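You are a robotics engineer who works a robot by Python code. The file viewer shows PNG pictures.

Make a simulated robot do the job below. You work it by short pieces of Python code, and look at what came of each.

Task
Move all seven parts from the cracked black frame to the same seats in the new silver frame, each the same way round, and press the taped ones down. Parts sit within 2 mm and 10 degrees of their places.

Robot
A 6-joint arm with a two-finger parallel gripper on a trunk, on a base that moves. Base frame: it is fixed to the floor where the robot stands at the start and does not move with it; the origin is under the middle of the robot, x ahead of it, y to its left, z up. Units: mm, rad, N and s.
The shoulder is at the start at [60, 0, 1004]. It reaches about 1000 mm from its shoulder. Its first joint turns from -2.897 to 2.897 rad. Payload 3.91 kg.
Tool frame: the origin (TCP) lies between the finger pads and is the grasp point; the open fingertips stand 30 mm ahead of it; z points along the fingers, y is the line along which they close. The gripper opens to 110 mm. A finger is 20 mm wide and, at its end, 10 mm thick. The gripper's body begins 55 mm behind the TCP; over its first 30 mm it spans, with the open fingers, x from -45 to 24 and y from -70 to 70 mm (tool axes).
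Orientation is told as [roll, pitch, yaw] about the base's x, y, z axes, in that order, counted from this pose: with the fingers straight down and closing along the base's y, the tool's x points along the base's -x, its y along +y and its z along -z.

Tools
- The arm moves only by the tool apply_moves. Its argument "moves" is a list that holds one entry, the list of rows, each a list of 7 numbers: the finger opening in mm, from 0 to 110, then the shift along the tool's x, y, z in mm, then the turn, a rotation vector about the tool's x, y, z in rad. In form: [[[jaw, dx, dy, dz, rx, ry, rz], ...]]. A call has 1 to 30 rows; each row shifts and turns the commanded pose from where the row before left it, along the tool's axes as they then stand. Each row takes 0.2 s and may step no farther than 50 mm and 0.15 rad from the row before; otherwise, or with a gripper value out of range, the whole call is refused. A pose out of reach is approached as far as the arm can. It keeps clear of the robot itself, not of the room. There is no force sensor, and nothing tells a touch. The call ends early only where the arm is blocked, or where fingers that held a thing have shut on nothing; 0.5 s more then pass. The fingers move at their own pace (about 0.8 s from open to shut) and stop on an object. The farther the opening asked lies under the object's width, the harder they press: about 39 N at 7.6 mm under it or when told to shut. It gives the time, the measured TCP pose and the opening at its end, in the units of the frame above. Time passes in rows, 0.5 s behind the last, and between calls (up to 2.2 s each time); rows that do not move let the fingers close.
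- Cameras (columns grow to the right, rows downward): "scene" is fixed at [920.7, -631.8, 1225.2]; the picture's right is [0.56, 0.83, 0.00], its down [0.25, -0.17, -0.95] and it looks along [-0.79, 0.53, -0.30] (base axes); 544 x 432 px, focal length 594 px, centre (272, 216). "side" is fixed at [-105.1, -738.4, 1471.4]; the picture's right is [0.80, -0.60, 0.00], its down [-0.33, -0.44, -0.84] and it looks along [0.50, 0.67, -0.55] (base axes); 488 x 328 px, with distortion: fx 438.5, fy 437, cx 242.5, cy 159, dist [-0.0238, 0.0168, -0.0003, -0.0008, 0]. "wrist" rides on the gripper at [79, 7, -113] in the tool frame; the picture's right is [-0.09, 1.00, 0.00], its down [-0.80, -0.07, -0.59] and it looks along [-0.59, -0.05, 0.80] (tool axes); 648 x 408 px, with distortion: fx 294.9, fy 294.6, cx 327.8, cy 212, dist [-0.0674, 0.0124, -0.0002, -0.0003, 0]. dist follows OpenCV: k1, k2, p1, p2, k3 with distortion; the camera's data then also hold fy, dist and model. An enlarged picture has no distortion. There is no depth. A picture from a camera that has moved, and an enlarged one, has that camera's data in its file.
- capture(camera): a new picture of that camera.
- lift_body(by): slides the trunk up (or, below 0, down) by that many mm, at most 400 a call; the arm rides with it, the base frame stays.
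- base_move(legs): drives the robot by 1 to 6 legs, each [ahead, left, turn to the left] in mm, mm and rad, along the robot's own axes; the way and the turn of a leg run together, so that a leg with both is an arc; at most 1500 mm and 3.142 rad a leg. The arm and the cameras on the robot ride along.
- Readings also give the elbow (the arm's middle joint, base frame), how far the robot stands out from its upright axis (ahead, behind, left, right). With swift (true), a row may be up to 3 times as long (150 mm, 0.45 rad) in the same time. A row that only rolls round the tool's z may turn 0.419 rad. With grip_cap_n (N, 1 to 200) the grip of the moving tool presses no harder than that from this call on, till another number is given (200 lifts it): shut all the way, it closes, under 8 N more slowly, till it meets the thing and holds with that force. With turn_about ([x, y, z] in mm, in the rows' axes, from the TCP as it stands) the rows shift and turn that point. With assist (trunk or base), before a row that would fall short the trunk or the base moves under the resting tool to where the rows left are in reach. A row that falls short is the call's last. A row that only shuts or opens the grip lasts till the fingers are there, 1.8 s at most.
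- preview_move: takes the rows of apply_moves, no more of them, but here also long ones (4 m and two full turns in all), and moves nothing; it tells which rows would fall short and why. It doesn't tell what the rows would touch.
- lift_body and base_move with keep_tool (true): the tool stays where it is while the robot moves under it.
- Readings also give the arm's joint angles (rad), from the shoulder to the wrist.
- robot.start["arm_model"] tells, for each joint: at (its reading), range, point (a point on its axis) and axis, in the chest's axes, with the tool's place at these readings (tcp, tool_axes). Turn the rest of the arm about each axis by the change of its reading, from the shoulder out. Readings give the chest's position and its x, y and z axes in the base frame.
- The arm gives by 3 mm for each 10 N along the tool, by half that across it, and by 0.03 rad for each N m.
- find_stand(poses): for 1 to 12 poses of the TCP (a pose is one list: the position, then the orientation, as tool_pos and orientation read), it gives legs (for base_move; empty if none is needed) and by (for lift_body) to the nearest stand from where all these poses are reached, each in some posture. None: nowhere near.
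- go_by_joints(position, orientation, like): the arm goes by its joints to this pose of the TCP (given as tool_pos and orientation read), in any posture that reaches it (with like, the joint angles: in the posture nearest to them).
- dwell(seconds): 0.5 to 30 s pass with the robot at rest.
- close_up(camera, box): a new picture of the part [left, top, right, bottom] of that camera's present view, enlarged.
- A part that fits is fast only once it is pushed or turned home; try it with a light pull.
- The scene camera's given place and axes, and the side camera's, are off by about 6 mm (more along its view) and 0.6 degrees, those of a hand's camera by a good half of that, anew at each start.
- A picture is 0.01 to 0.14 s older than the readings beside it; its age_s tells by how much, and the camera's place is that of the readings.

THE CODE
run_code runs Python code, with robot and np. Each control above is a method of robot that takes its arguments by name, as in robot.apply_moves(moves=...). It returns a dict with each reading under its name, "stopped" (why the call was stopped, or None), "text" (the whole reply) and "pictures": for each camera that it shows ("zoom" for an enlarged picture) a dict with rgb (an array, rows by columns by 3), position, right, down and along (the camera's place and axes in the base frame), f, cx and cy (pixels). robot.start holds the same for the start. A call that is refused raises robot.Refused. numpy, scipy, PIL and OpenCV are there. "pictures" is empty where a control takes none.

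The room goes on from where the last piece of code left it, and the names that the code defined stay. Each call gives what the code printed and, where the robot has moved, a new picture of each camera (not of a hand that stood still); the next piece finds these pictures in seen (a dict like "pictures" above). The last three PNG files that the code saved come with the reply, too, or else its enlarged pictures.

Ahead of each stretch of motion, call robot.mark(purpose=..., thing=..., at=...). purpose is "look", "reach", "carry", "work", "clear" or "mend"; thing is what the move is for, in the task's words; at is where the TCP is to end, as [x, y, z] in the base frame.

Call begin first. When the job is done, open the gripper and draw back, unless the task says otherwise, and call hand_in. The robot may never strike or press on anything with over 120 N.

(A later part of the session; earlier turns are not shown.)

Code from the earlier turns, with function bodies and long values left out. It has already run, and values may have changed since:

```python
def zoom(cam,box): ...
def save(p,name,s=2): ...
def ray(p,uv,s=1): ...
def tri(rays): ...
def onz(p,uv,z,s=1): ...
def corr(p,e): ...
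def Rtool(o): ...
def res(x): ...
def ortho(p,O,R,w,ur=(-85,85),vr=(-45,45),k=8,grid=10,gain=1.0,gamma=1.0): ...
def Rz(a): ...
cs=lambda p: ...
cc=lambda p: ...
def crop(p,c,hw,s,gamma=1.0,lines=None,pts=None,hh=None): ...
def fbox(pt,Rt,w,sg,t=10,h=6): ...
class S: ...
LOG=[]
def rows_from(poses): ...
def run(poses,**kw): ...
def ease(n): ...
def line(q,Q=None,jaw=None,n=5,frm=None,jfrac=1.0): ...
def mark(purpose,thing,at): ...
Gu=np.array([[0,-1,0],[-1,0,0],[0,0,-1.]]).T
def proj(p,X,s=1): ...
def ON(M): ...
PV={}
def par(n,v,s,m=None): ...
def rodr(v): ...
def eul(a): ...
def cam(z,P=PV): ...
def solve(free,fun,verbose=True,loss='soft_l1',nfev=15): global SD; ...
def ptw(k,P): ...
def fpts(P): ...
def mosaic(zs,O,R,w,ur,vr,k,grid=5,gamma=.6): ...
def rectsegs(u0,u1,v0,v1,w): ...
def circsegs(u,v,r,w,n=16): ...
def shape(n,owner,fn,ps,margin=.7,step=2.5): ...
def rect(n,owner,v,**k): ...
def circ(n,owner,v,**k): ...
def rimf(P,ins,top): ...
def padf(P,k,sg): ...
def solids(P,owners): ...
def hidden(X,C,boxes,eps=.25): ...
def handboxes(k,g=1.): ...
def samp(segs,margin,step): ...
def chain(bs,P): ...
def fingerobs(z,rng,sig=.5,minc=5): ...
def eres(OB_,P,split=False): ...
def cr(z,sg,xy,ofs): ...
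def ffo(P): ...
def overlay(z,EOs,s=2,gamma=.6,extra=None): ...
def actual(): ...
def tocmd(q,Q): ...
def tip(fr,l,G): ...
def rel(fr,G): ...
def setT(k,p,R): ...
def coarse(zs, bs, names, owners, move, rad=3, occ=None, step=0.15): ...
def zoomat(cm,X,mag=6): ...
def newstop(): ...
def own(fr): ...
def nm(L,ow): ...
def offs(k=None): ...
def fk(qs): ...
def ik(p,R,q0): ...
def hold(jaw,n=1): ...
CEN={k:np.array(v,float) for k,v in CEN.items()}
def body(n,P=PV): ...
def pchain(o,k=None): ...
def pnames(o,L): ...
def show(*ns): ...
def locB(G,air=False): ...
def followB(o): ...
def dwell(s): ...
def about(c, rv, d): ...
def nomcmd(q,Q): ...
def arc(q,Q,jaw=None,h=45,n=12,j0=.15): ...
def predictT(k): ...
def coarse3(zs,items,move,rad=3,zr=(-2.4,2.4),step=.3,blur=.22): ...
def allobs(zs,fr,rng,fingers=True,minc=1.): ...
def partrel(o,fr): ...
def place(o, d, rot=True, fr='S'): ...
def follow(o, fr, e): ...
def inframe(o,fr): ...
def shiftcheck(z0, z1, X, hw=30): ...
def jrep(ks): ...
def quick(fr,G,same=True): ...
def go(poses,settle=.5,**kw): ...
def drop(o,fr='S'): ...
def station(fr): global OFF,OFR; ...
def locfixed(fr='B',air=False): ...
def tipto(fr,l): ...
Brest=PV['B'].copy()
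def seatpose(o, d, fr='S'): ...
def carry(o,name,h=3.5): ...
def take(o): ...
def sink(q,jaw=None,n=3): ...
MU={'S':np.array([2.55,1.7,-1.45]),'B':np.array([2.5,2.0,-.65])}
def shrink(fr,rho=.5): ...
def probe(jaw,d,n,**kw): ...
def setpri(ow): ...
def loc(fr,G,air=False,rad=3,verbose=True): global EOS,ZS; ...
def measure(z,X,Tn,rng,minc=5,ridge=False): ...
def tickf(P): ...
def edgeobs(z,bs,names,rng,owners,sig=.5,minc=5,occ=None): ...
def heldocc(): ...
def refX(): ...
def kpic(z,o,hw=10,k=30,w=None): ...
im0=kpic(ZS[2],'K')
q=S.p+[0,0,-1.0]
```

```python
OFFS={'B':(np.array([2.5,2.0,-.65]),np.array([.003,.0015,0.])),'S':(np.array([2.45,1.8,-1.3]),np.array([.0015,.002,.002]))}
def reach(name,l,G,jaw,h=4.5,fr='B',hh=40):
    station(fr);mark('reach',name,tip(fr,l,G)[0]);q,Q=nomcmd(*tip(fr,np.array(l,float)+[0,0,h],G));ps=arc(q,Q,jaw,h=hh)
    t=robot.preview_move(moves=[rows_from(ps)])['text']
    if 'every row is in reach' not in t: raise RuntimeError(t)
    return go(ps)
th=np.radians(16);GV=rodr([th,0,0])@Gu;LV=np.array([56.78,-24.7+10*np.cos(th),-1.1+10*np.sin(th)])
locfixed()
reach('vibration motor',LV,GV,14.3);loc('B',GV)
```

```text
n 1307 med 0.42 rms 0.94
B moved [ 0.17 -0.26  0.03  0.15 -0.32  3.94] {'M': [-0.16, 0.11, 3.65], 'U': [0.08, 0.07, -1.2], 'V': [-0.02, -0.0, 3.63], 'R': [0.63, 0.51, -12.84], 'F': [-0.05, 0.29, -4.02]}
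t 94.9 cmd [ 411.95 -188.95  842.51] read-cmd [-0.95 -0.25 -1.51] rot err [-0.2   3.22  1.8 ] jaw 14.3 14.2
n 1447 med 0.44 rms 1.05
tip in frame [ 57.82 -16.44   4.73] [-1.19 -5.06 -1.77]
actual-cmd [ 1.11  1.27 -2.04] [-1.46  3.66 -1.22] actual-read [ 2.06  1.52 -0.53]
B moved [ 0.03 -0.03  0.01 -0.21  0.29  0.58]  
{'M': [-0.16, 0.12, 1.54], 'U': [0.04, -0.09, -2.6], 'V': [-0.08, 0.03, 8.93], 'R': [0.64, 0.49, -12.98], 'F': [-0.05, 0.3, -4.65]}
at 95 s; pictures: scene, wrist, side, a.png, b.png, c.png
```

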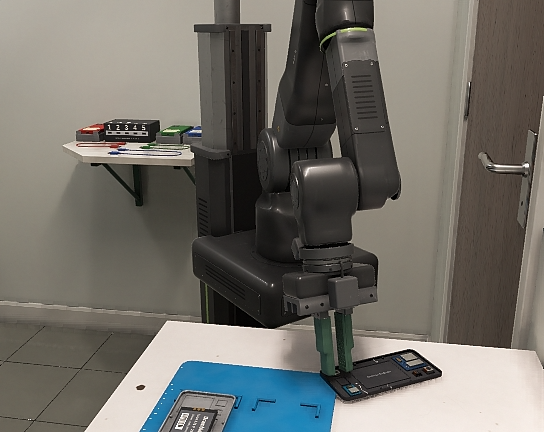

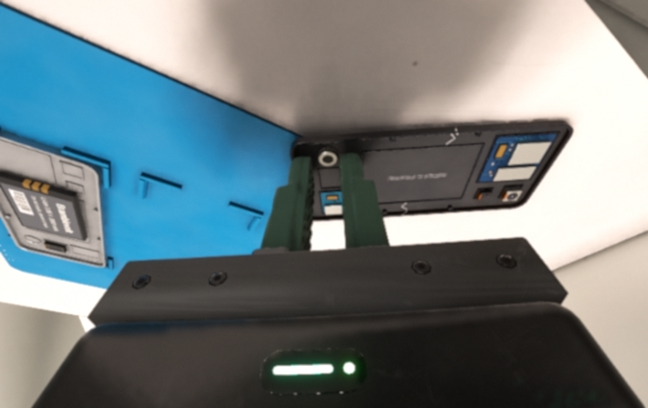

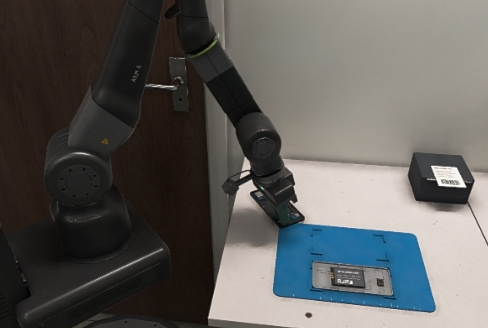

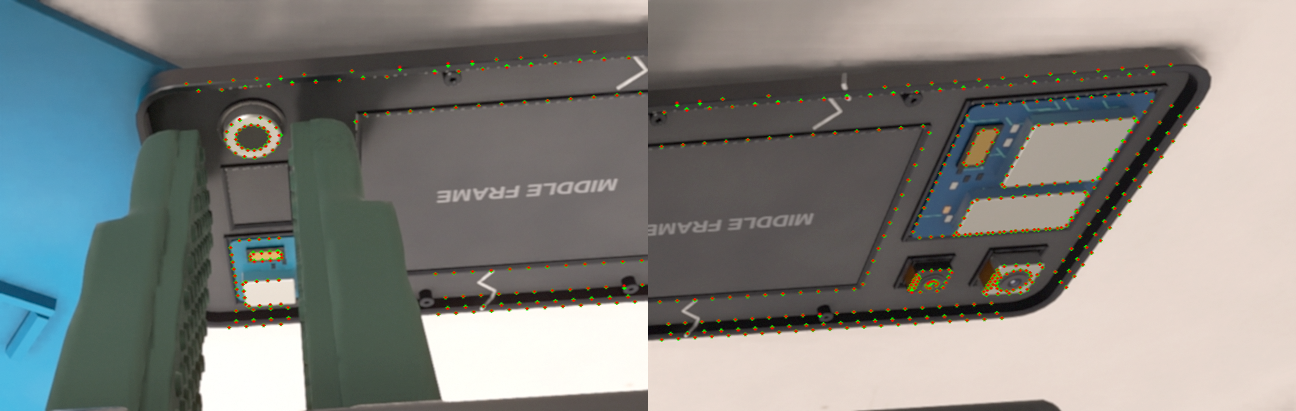

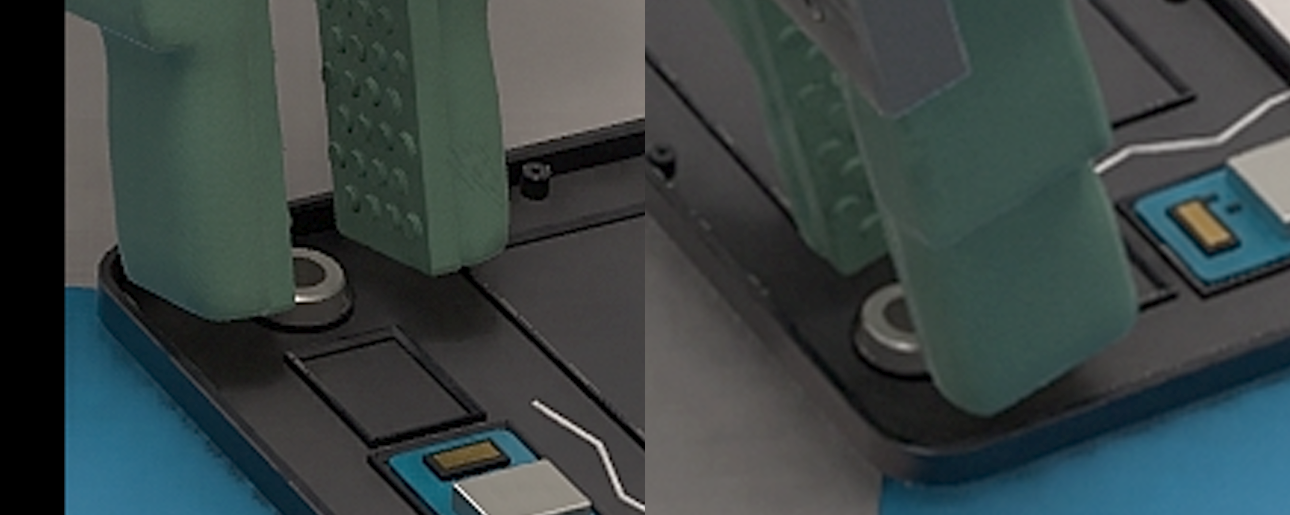

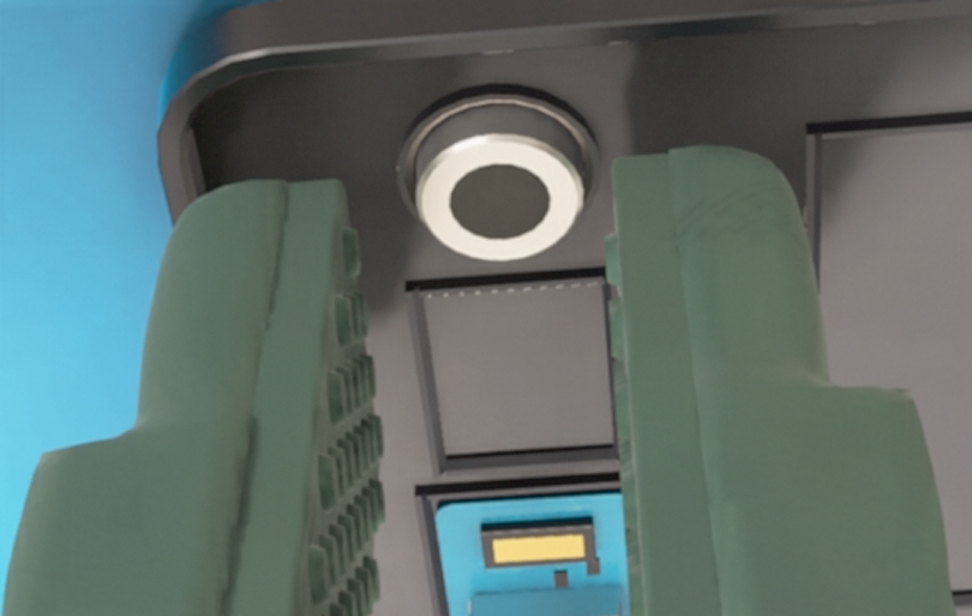

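```python
MU['B']=np.array([2.2,1.9,-1.0]);print(LV)
r=go(sink(tipto('B',LV+[-.3,0,0])+shrink('B',.55),14.3,3));loc('B',GV,rad=1.8)
```

```text
[ 56.78 -15.09   1.66]
t 96.1 cmd [ 413.01 -188.21  838.94] read-cmd [ 1.79  0.31 -1.34] rot err [-0.2   3.22  1.8 ] jaw 14.3 14.2
n 1440 med 0.45 rms 1.0
tip in frame [ 55.74 -14.23   2.08] [-1.08 -5.17 -1.65]
actual-cmd [ 2.55  2.14 -1.17] [-1.51  3.45 -1.44] actual-read [0.75 1.83 0.16]
B moved [-0.   -0.01  0.    0.11  0.09 -0.34]  
{'M': [-0.16, 0.11, 1.39], 'U': [0.02, -0.07, -1.18], 'V': [-0.08, 0.03, 13.25], 'R': [0.63, 0.48, -12.37], 'F': [-0.06, 0.31, -6.44]}
at 96 s; pictures: scene, wrist, side, a.png, b.png, c.png
```

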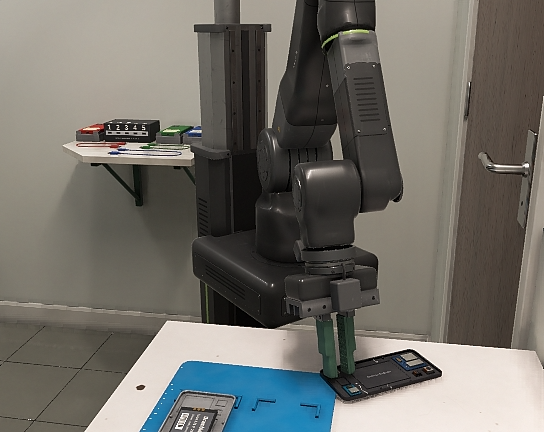

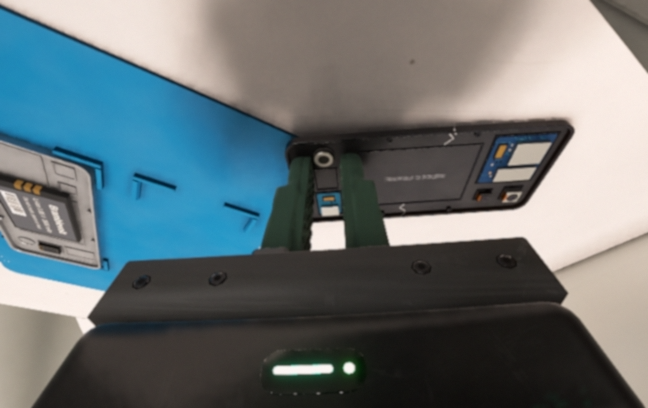

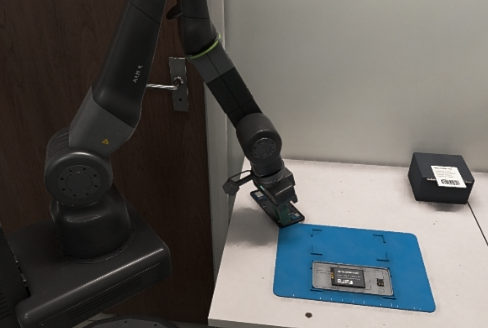

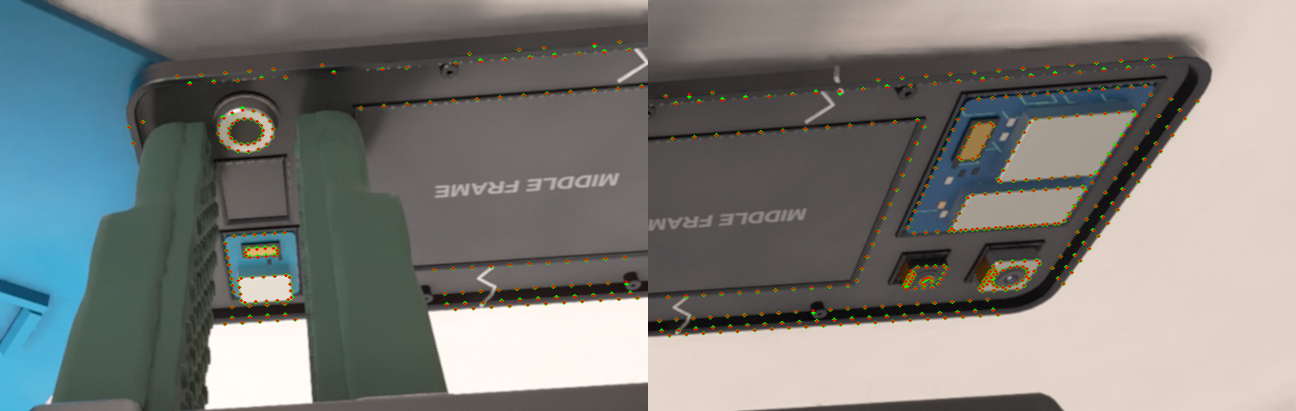

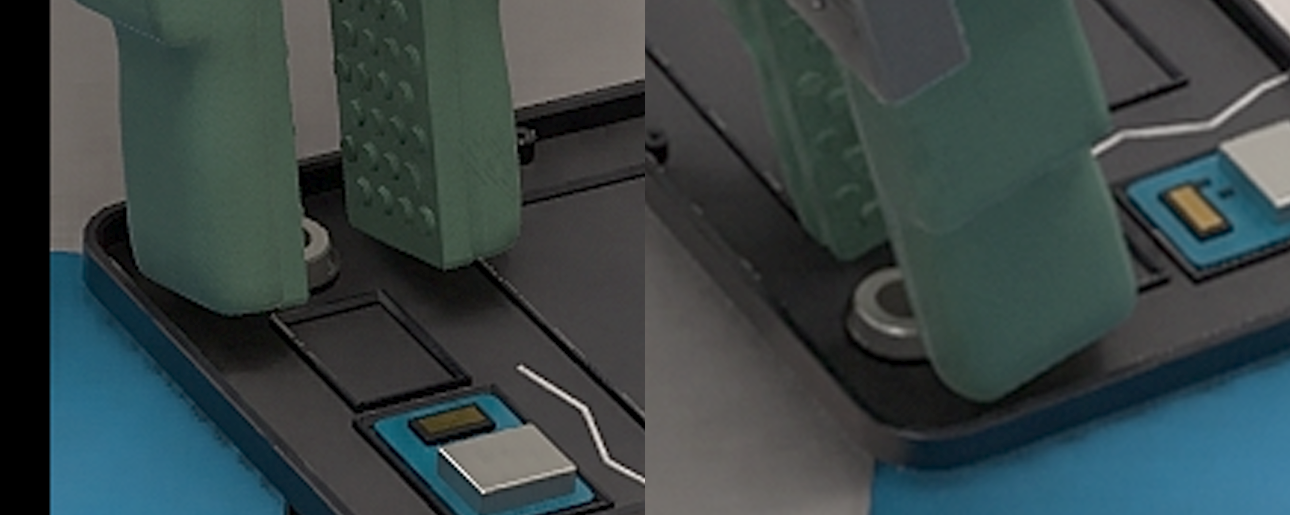

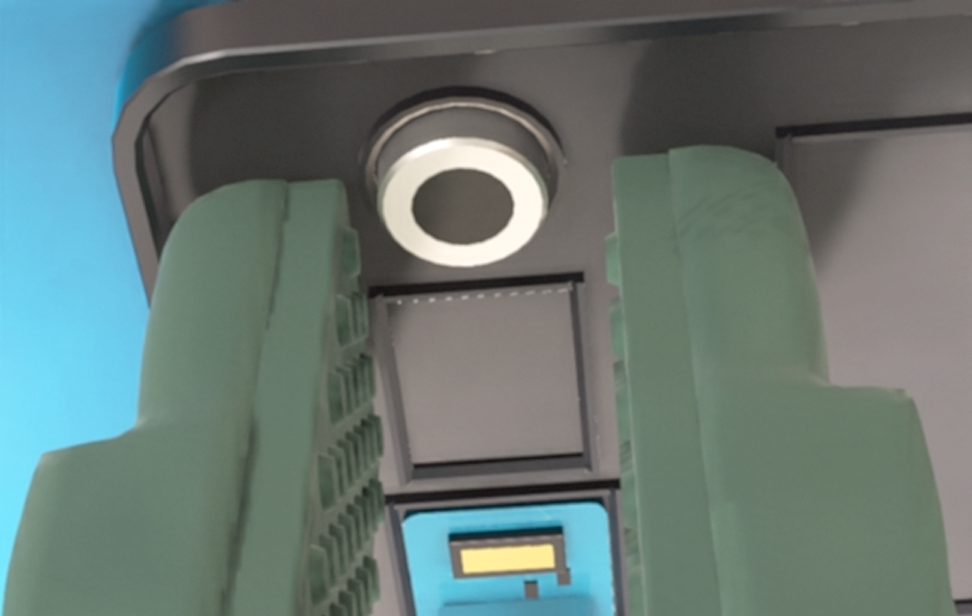

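```python
r=go([(tipto('B',LV)+shrink('B',.4),S.R,14.3)]);loc('B',GV,rad=1.8)
e=rel('B',GV)[0]-LV
if abs(e[0])<.8 and abs(e[1])<.9 and abs(e[2]-.29*e[1])<.5:
    r=go(hold(8.0));loc('B',GV,rad=1.8)
```

```text
t 97.4 cmd [ 412.19 -188.95  838.43] read-cmd [ 2.01  1.95 -0.83] rot err [-0.2   3.22  1.8 ] jaw 14.3 14.2
n 1425 med 0.45 rms 1.02
tip in frame [ 55.86 -15.36   1.77] [-0.83 -5.21 -2.04]
actual-cmd [ 2.25  2.96 -0.99] [-1.49  3.4  -1.52] actual-read [ 0.24  1.01 -0.16]
B moved [ 0.01  0.01 -0.01 -0.22  0.06  0.31]  
{'M': [-0.17, 0.1, 1.18], 'U': [0.02, -0.1, -1.27], 'V': [-0.1, -0.01, 17.61], 'R': [0.65, 0.47, -12.43], 'F': [-0.06, 0.28, -5.85]}
at 97 s; pictures: scene, wrist, side, a.png, b.png, c.png
```

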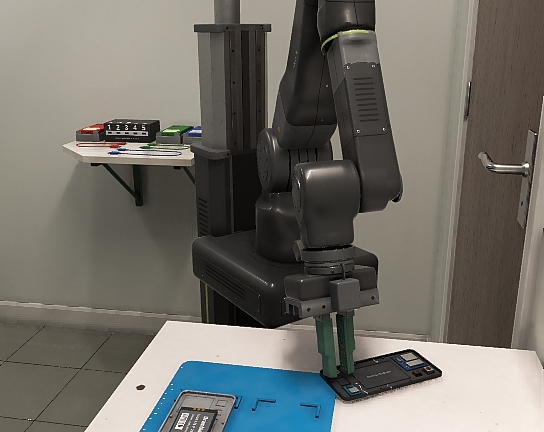

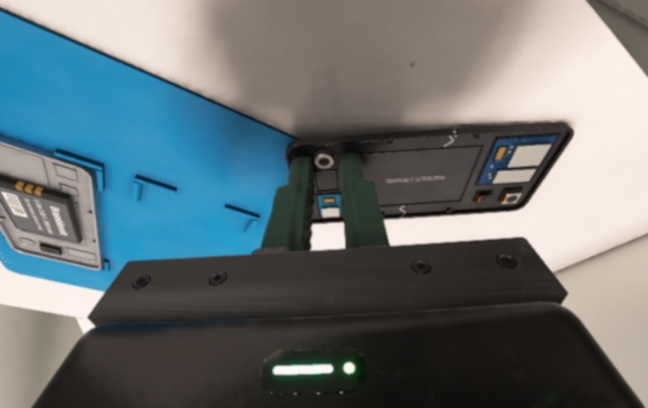

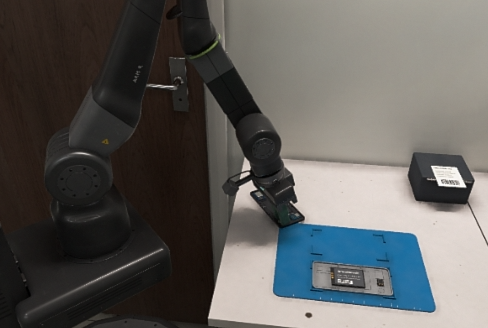

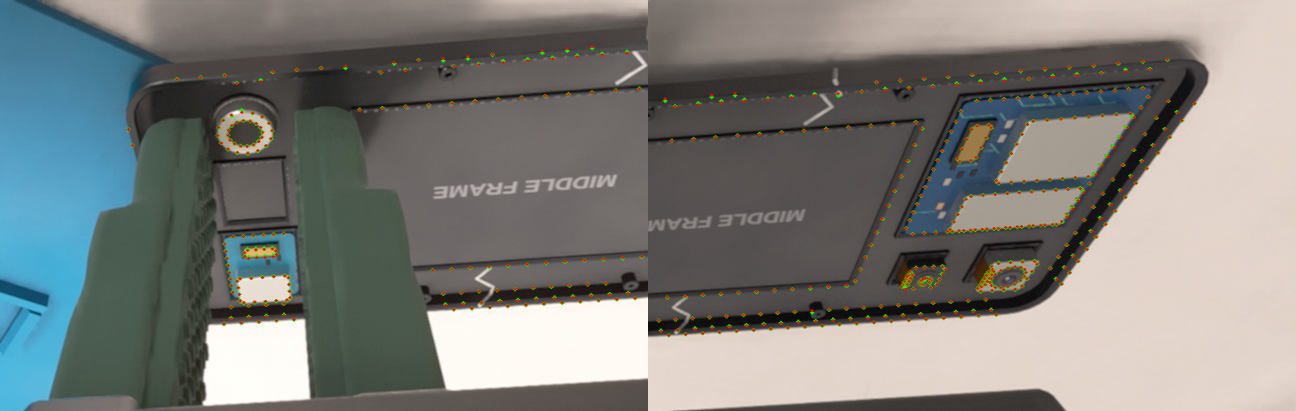

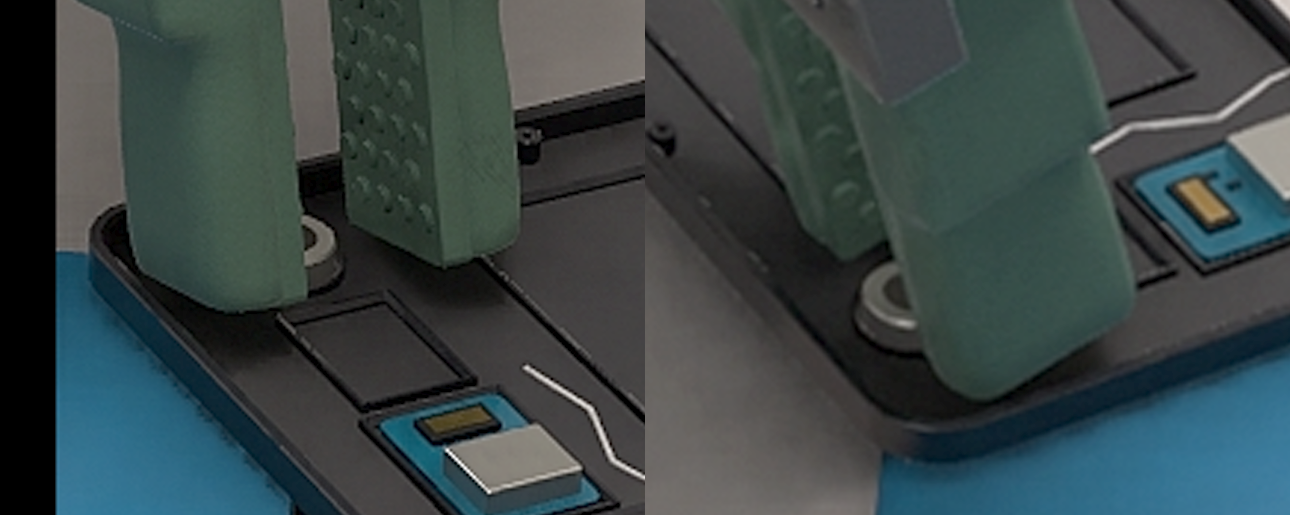

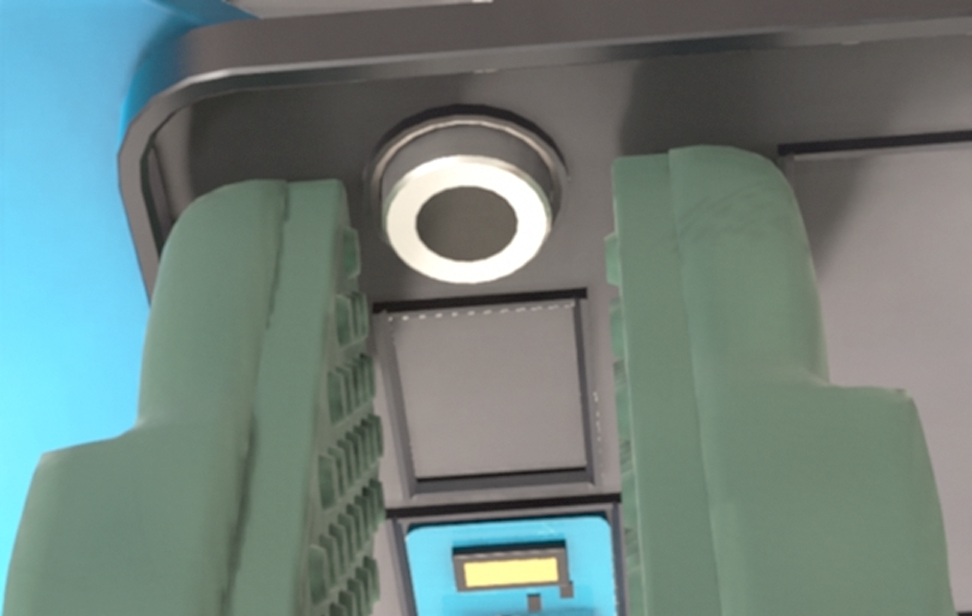

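```python
r=go(hold(8.0));PV['qV'][5]=0;loc('B',GV,rad=1.8)
```

```text
STOPPED time: 99.0
tool_pos: [412.4, -188.2, 838.5]
orientation: [-0.028, -0.277, -0.165]
grip_width: 8.4
joint angles: [0.335, 0.635, 0.0, 2.007, 0.082, 0.223, -0.243]
elbow: [260.7, -71.6, 1376.5]
joints allow a turn about the tool's z of: [3.316, -2.793]
trunk travel left (down, up): [-419.0, 121.0]
robot x, y, heading: [-0.2, 2.3, 0.002]
stands out: [443.0, 280.0, 280.0, 280.0]
chest position: [0.2, -0.2, 1002.9]
chest axes: [[1.0, 0.0, -0.0007], [0.0, 1.0, 0.0005], [0.0007, -0.0005, 1.0]]
stopped in row 1: the held thing left the tool; the commanded pose is now the measured one
t 99.5 cmd [ 412.19 -188.95  838.43] read-cmd [0.21 0.75 0.07] rot err [-0.04  4.21  1.8 ] jaw 8.0 8.4
Traceback (most recent call last):
  File "code71", line 2, in <module>
    r=go(hold(8.0));PV['qV'][5]=0;loc('B',GV,rad=1.8)
  File "code41", line 9, in go
    if stp: raise RuntimeError(stp)
            ^^^^^^^^^^^^^^^^^^^^^^^
RuntimeError: stopped in row 1: the held thing left the tool; the commanded pose is now the measured one
at 100 s; pictures: scene, wrist, side
```

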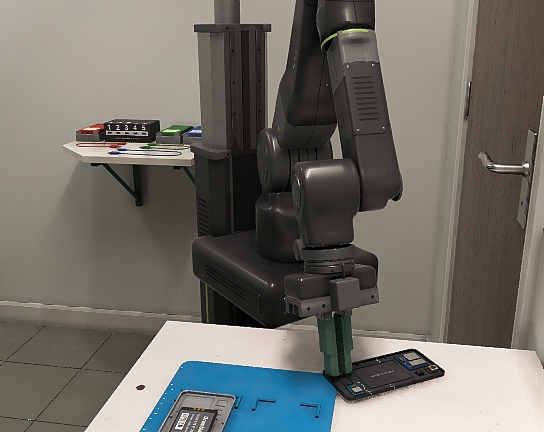

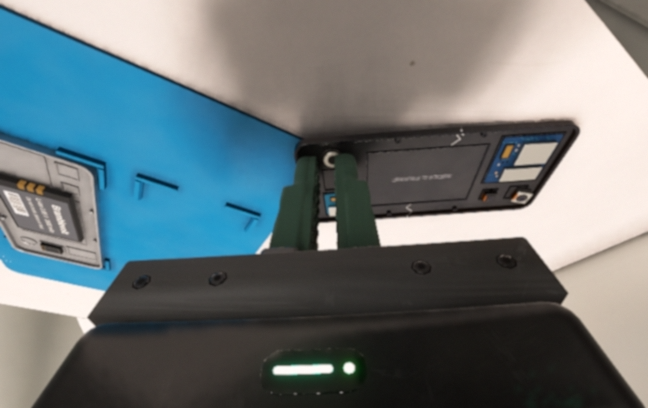

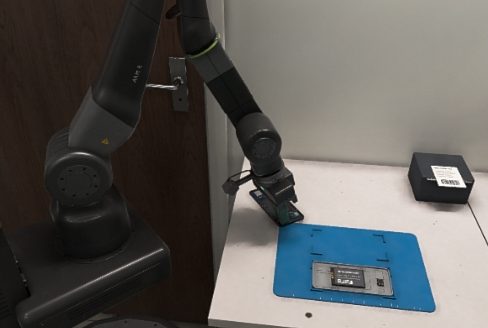

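```python
PV['qV'][5]=0;O,R=body('B');PV['B'][:3]+=R@[-2.5,0,0];loc('B',GV,rad=3.3,air=True)
O,R=body('B');save((255*(zoomat('scene',O+R@[50,-15,0])['rgb']/255.)**.7),'a.png',2)
```

```text
n 1309 med 0.49 rms 1.17
tip in frame [ 60.21 -16.3    3.16] [-2.7  -4.07 -7.15]
actual-cmd [2.13 2.63 0.34] [ 0.42  4.42 -1.15] actual-read [1.92 1.88 0.27]
B moved [ 0.77  1.5  -0.08  0.41  0.57  5.51]  
{'M': [-0.38, 0.14, -2.96], 'U': [0.06, -0.03, -4.56], 'V': [-0.5, -0.32, 0.07], 'R': [0.84, 0.24, -15.4], 'F': [0.03, 0.63, -1.57]}
at 100 s; pictures: b.png, c.png, a.png
```

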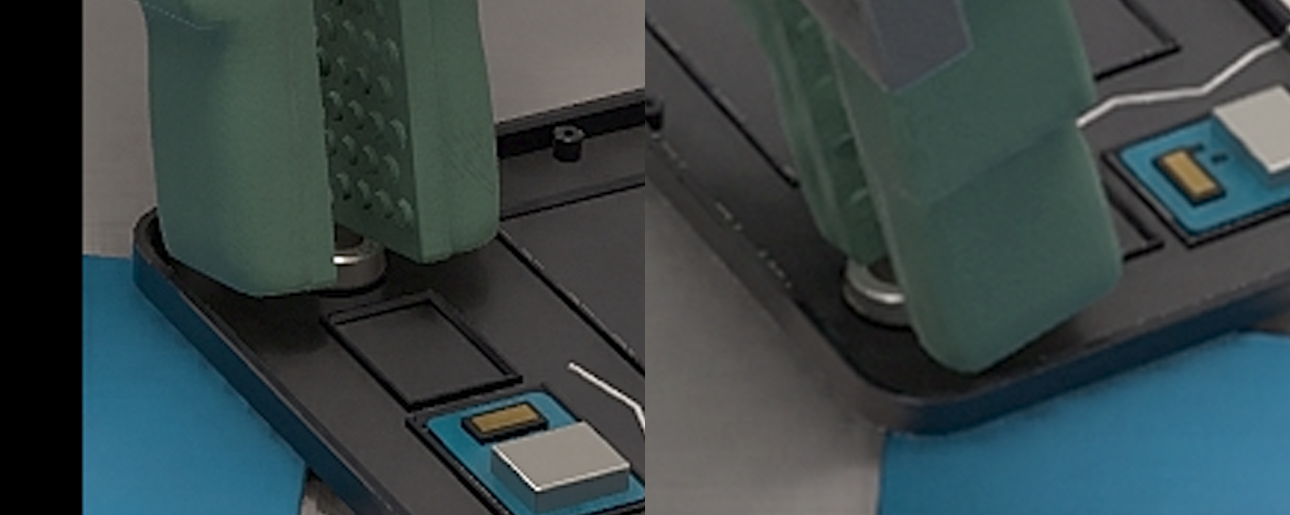

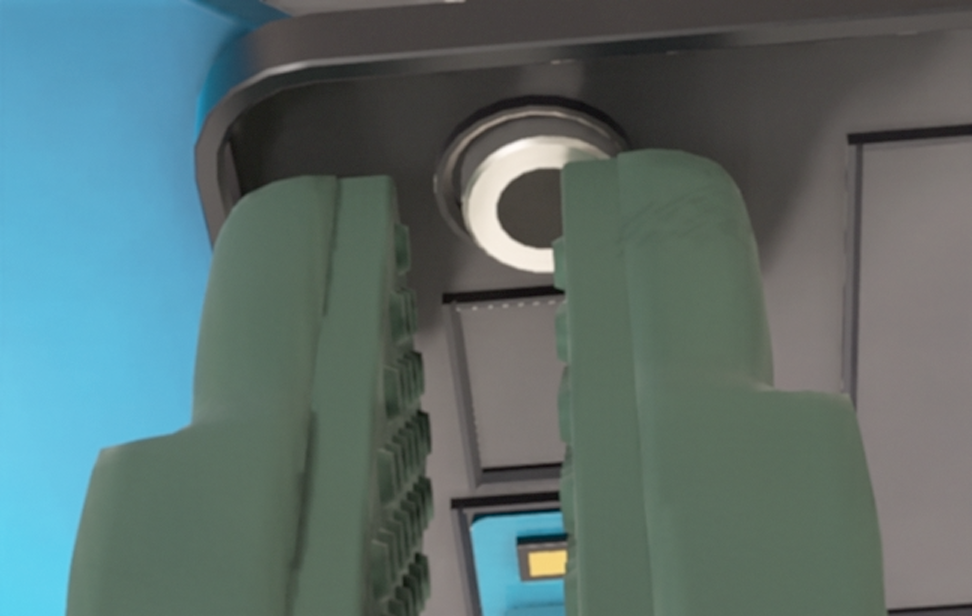

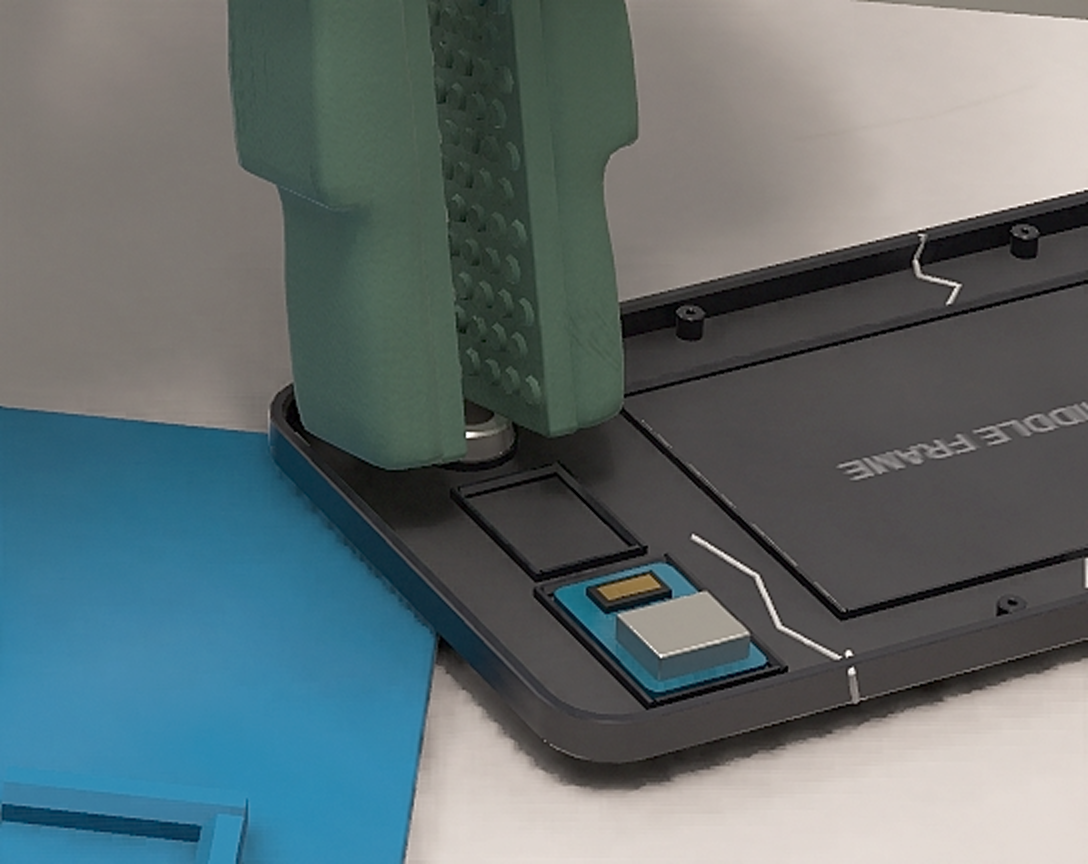

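```python
def resync(fr):
    p,Q=actual();S.p=p-MU[fr];S.R=rodr(-OFFS[fr][1])@Q;LOG[-1]=(S.p.copy(),S.R.copy(),)+LOG[-1][2:]
MU['B']=np.array([2.2,2.1,-1.0]);OFFS['B']=(MU['B'],np.array([0,.003,-.001]));station('B');resync('B')
PV['B'][2]=Brest[2]
LV=np.array([56.3,-24.4+10*np.cos(th),-1.3+10*np.sin(th)])
mark('mend','vibration motor',tip('B',LV,GV)[0])
a=S.p+[0,0,3];q=tipto('B',LV+[0,0,3.3])
ps=line(a,None,8.0,n=2);ps+=line(q,None,12.8,n=4,frm=ps[-1])
r=go(ps);loc('B',GV,rad=2.4)
save(np.hstack([kpic(ZS[2],'V'),kpic(ZS[2],'V',w=.6)]),'a.png',1)
```

```text
t 101.6 cmd [ 414.27 -184.79  841.38] read-cmd [ 0.63  0.09 -1.48] rot err [ 2.73  4.27 -0.22] jaw 12.8 12.6
n 1412 med 0.45 rms 1.16
tip in frame [ 56.09 -14.31   4.12] [-4.42 -4.06 -7.09]
actual-cmd [ 2.77  2.16 -1.67] [ 0.6   4.74 -0.59] actual-read [ 2.14  2.07 -0.19]
B moved [-0.   -0.02 -0.03 -0.1   0.29  0.39]  
{'M': [-0.41, 0.13, -2.65], 'U': [0.03, -0.09, -2.58], 'V': [-0.48, 0.12, 4.53], 'R': [0.89, 0.17, -17.89], 'F': [-0.03, 0.68, -0.45]}
at 102 s; pictures: scene, wrist, side, b.png, c.png, a.png
```

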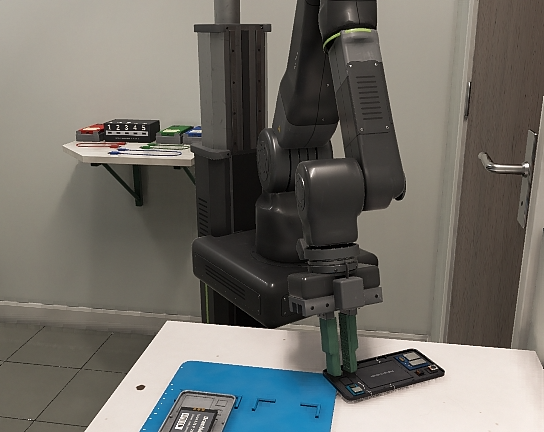

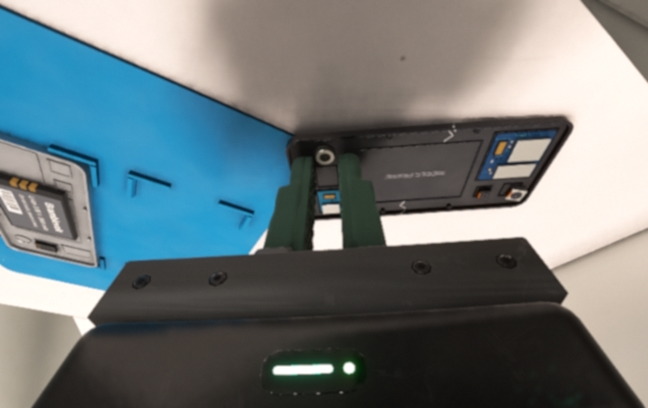

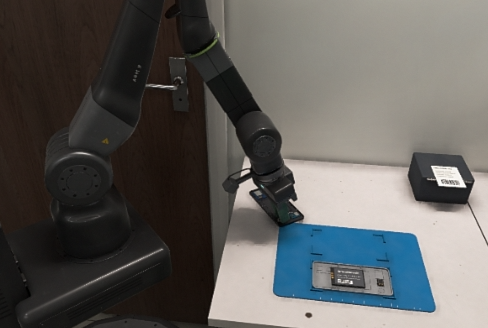

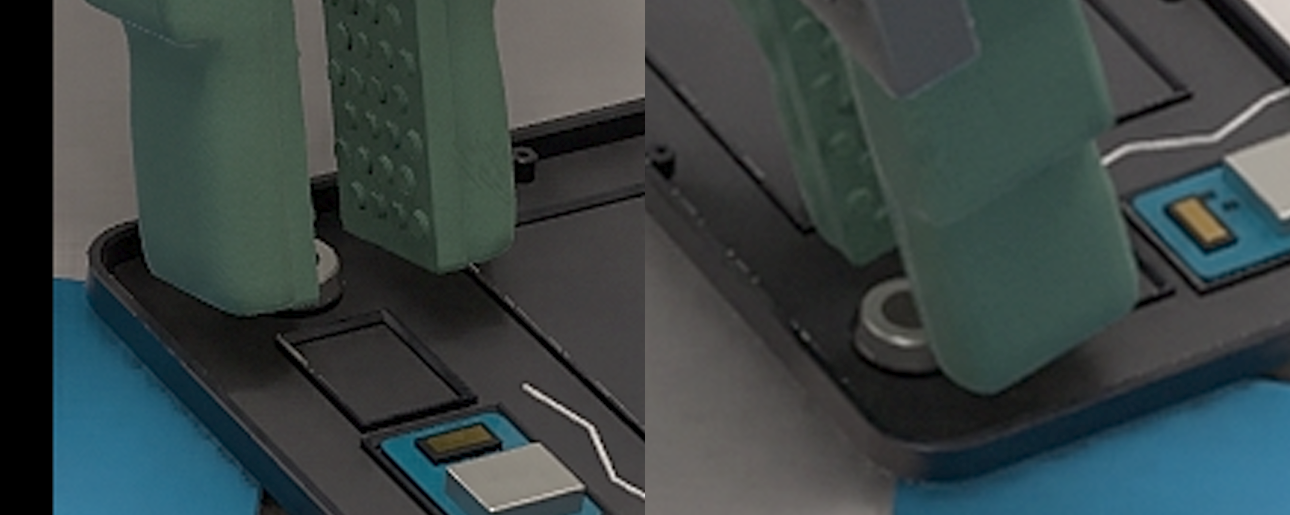

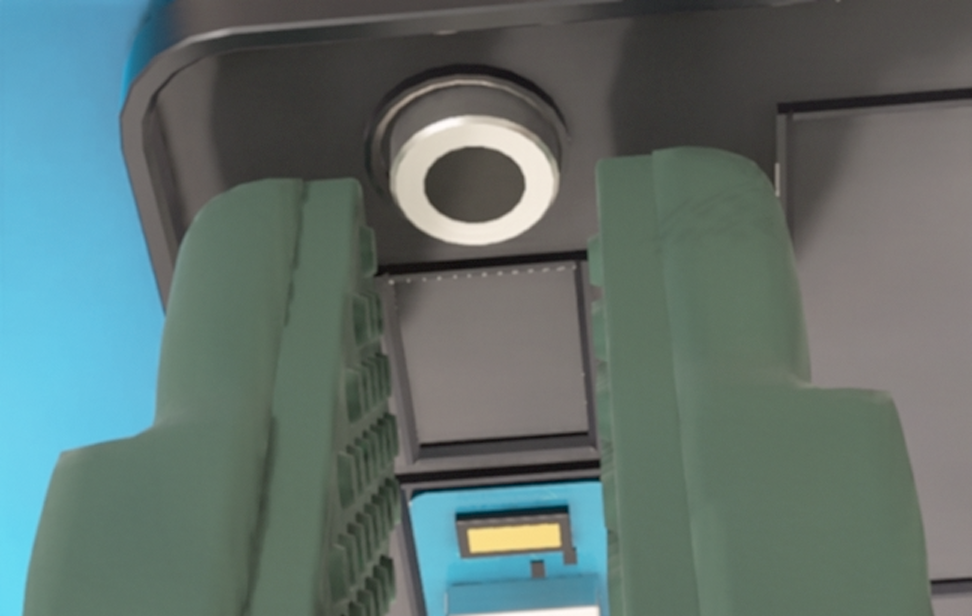

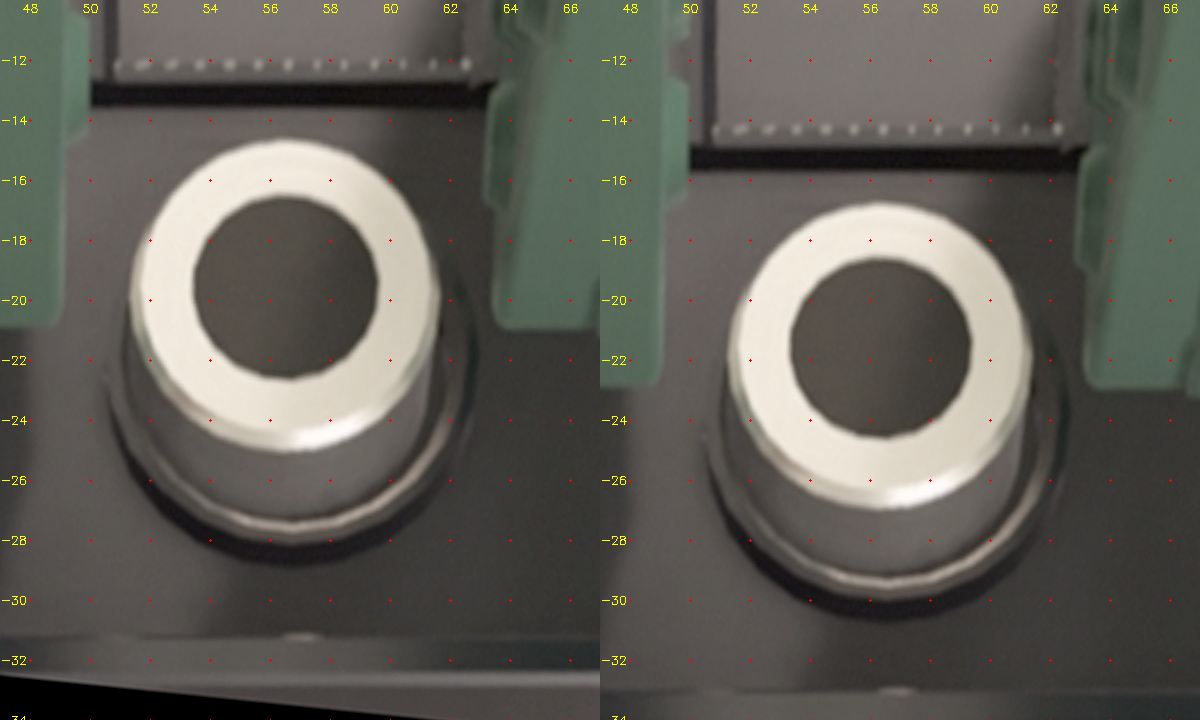

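```python
MU['B']=np.array([2.3,2.1,-1.3]);OFFS['B']=(MU['B'],OFFS['B'][1]);station('B');print(LV)
r=go(sink(tipto('B',LV+[0,0,-.1])+shrink('B',.3),12.8,3));loc('B',GV,rad=1.8)
```

```text
[ 56.3  -14.79   1.46]
t 103.0 cmd [ 414.08 -184.93  838.36] read-cmd [ 1.42 -1.87 -1.16] rot err [ 2.73  4.27 -0.22] jaw 12.8 12.6
n 1411 med 0.45 rms 1.1
tip in frame [ 57.2  -14.08   2.  ] [-4.35 -4.07 -7.13]
actual-cmd [ 2.99  1.12 -0.76] [ 0.68  4.59 -0.57] actual-read [1.58 2.99 0.4 ]
B moved [ 0.01 -0.01 -0.01  0.06  0.12  0.05]  
{'M': [-0.41, 0.14, -3.1], 'U': [0.02, -0.1, -2.27], 'V': [-0.5, 0.14, 9.57], 'R': [0.98, 0.14, -16.74], 'F': [-0.03, 0.67, 1.92]}
at 103 s; pictures: scene, wrist, side, a.png, b.png, c.png
```

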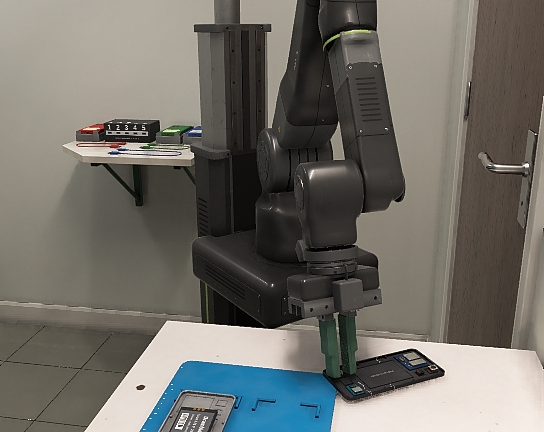

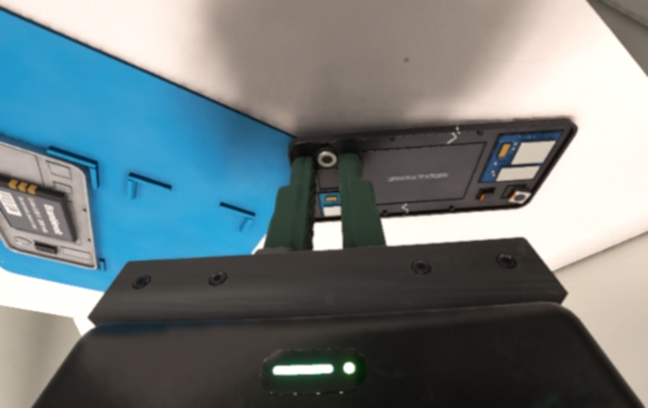

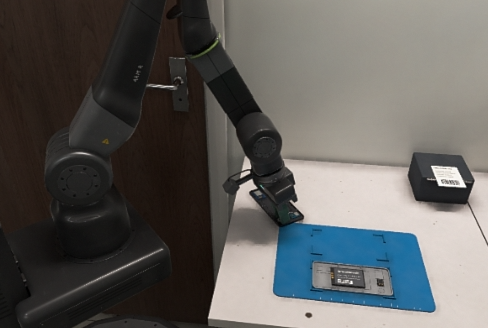

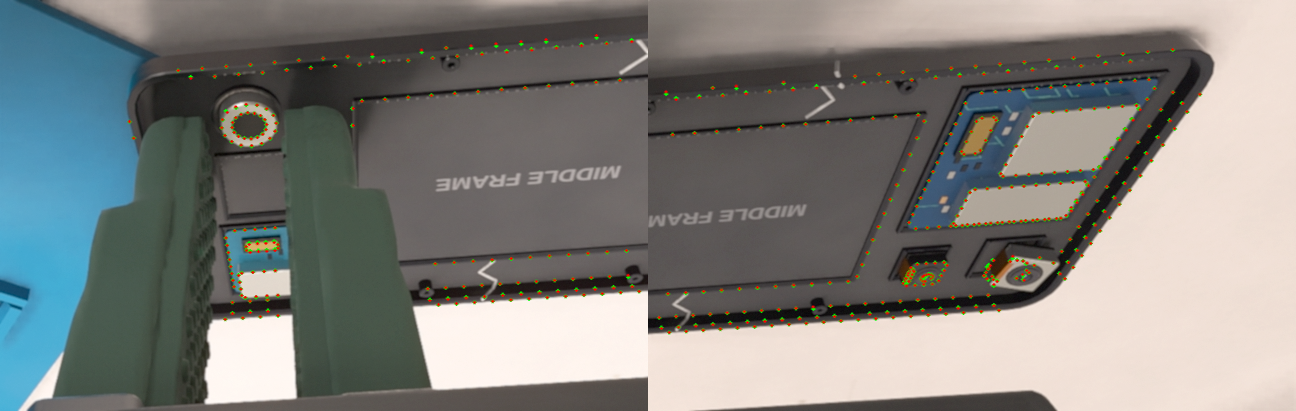

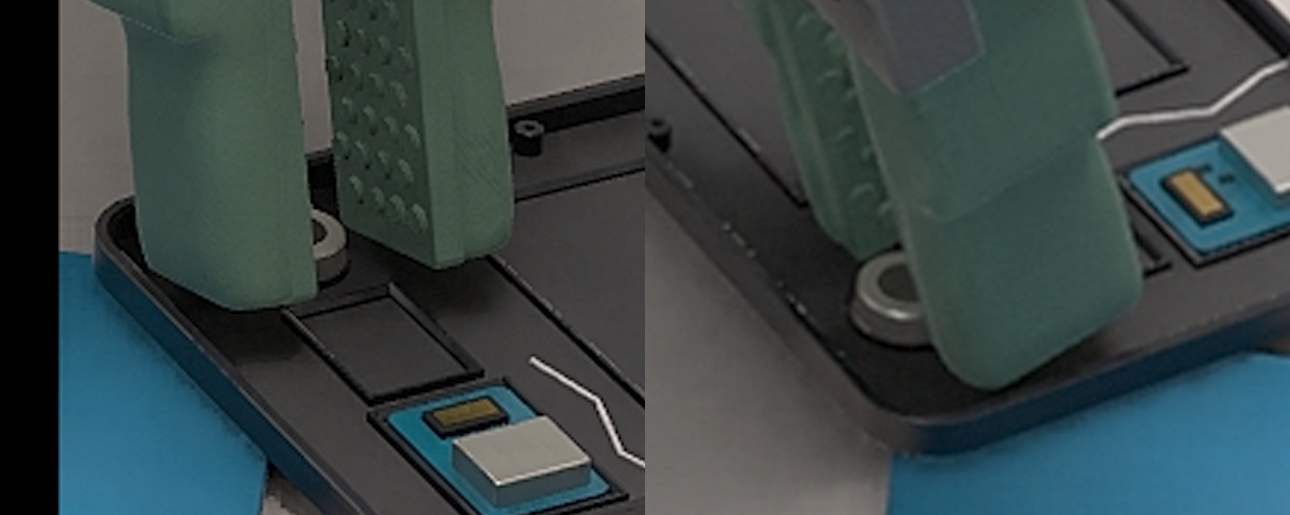

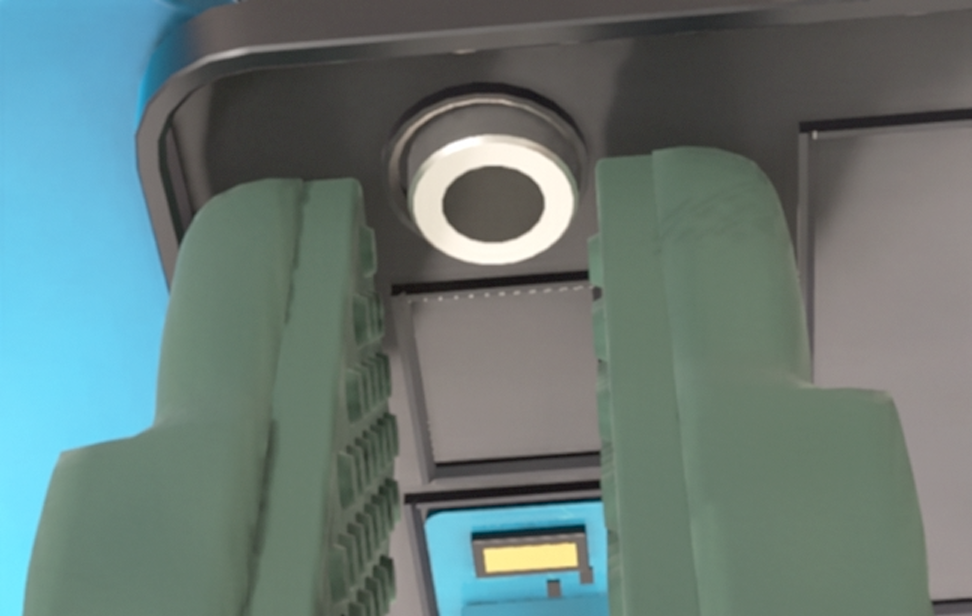

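```python
print(CEN)
O,R=body('B')
zr=[zoomat(c,O+R@[-52,18,0],6) for c in ('wrist','scene','side')]
save(np.hstack([ortho(cam(z),O,R,1.8,(-78,-30),(0,38),13,2,gamma=.6) for z in zr[:2]]),'a.png',1)
save(255*(zr[0]['rgb']/255.)**.7,'b.png',1.5)
save(255*(zr[1]['rgb']/255.)**.7,'c.png',2)
```

```text
{'M': array([-50. , -10. ,  -2.6]), 'U': array([56.7, 18. , -2.6]), 'A': array([ 5. ,  0. , -2.6]), 'K': array([56.7, -4.2, -2.6]), 'V': array([ 56.7, -21.9,  -2.6]), 'R': array([-59.4 ,  18.65,  -2.6 ]), 'F': array([-41.35,  18.62,  -2.6 ])}
at 103 s; pictures: a.png, b.png, c.png
```

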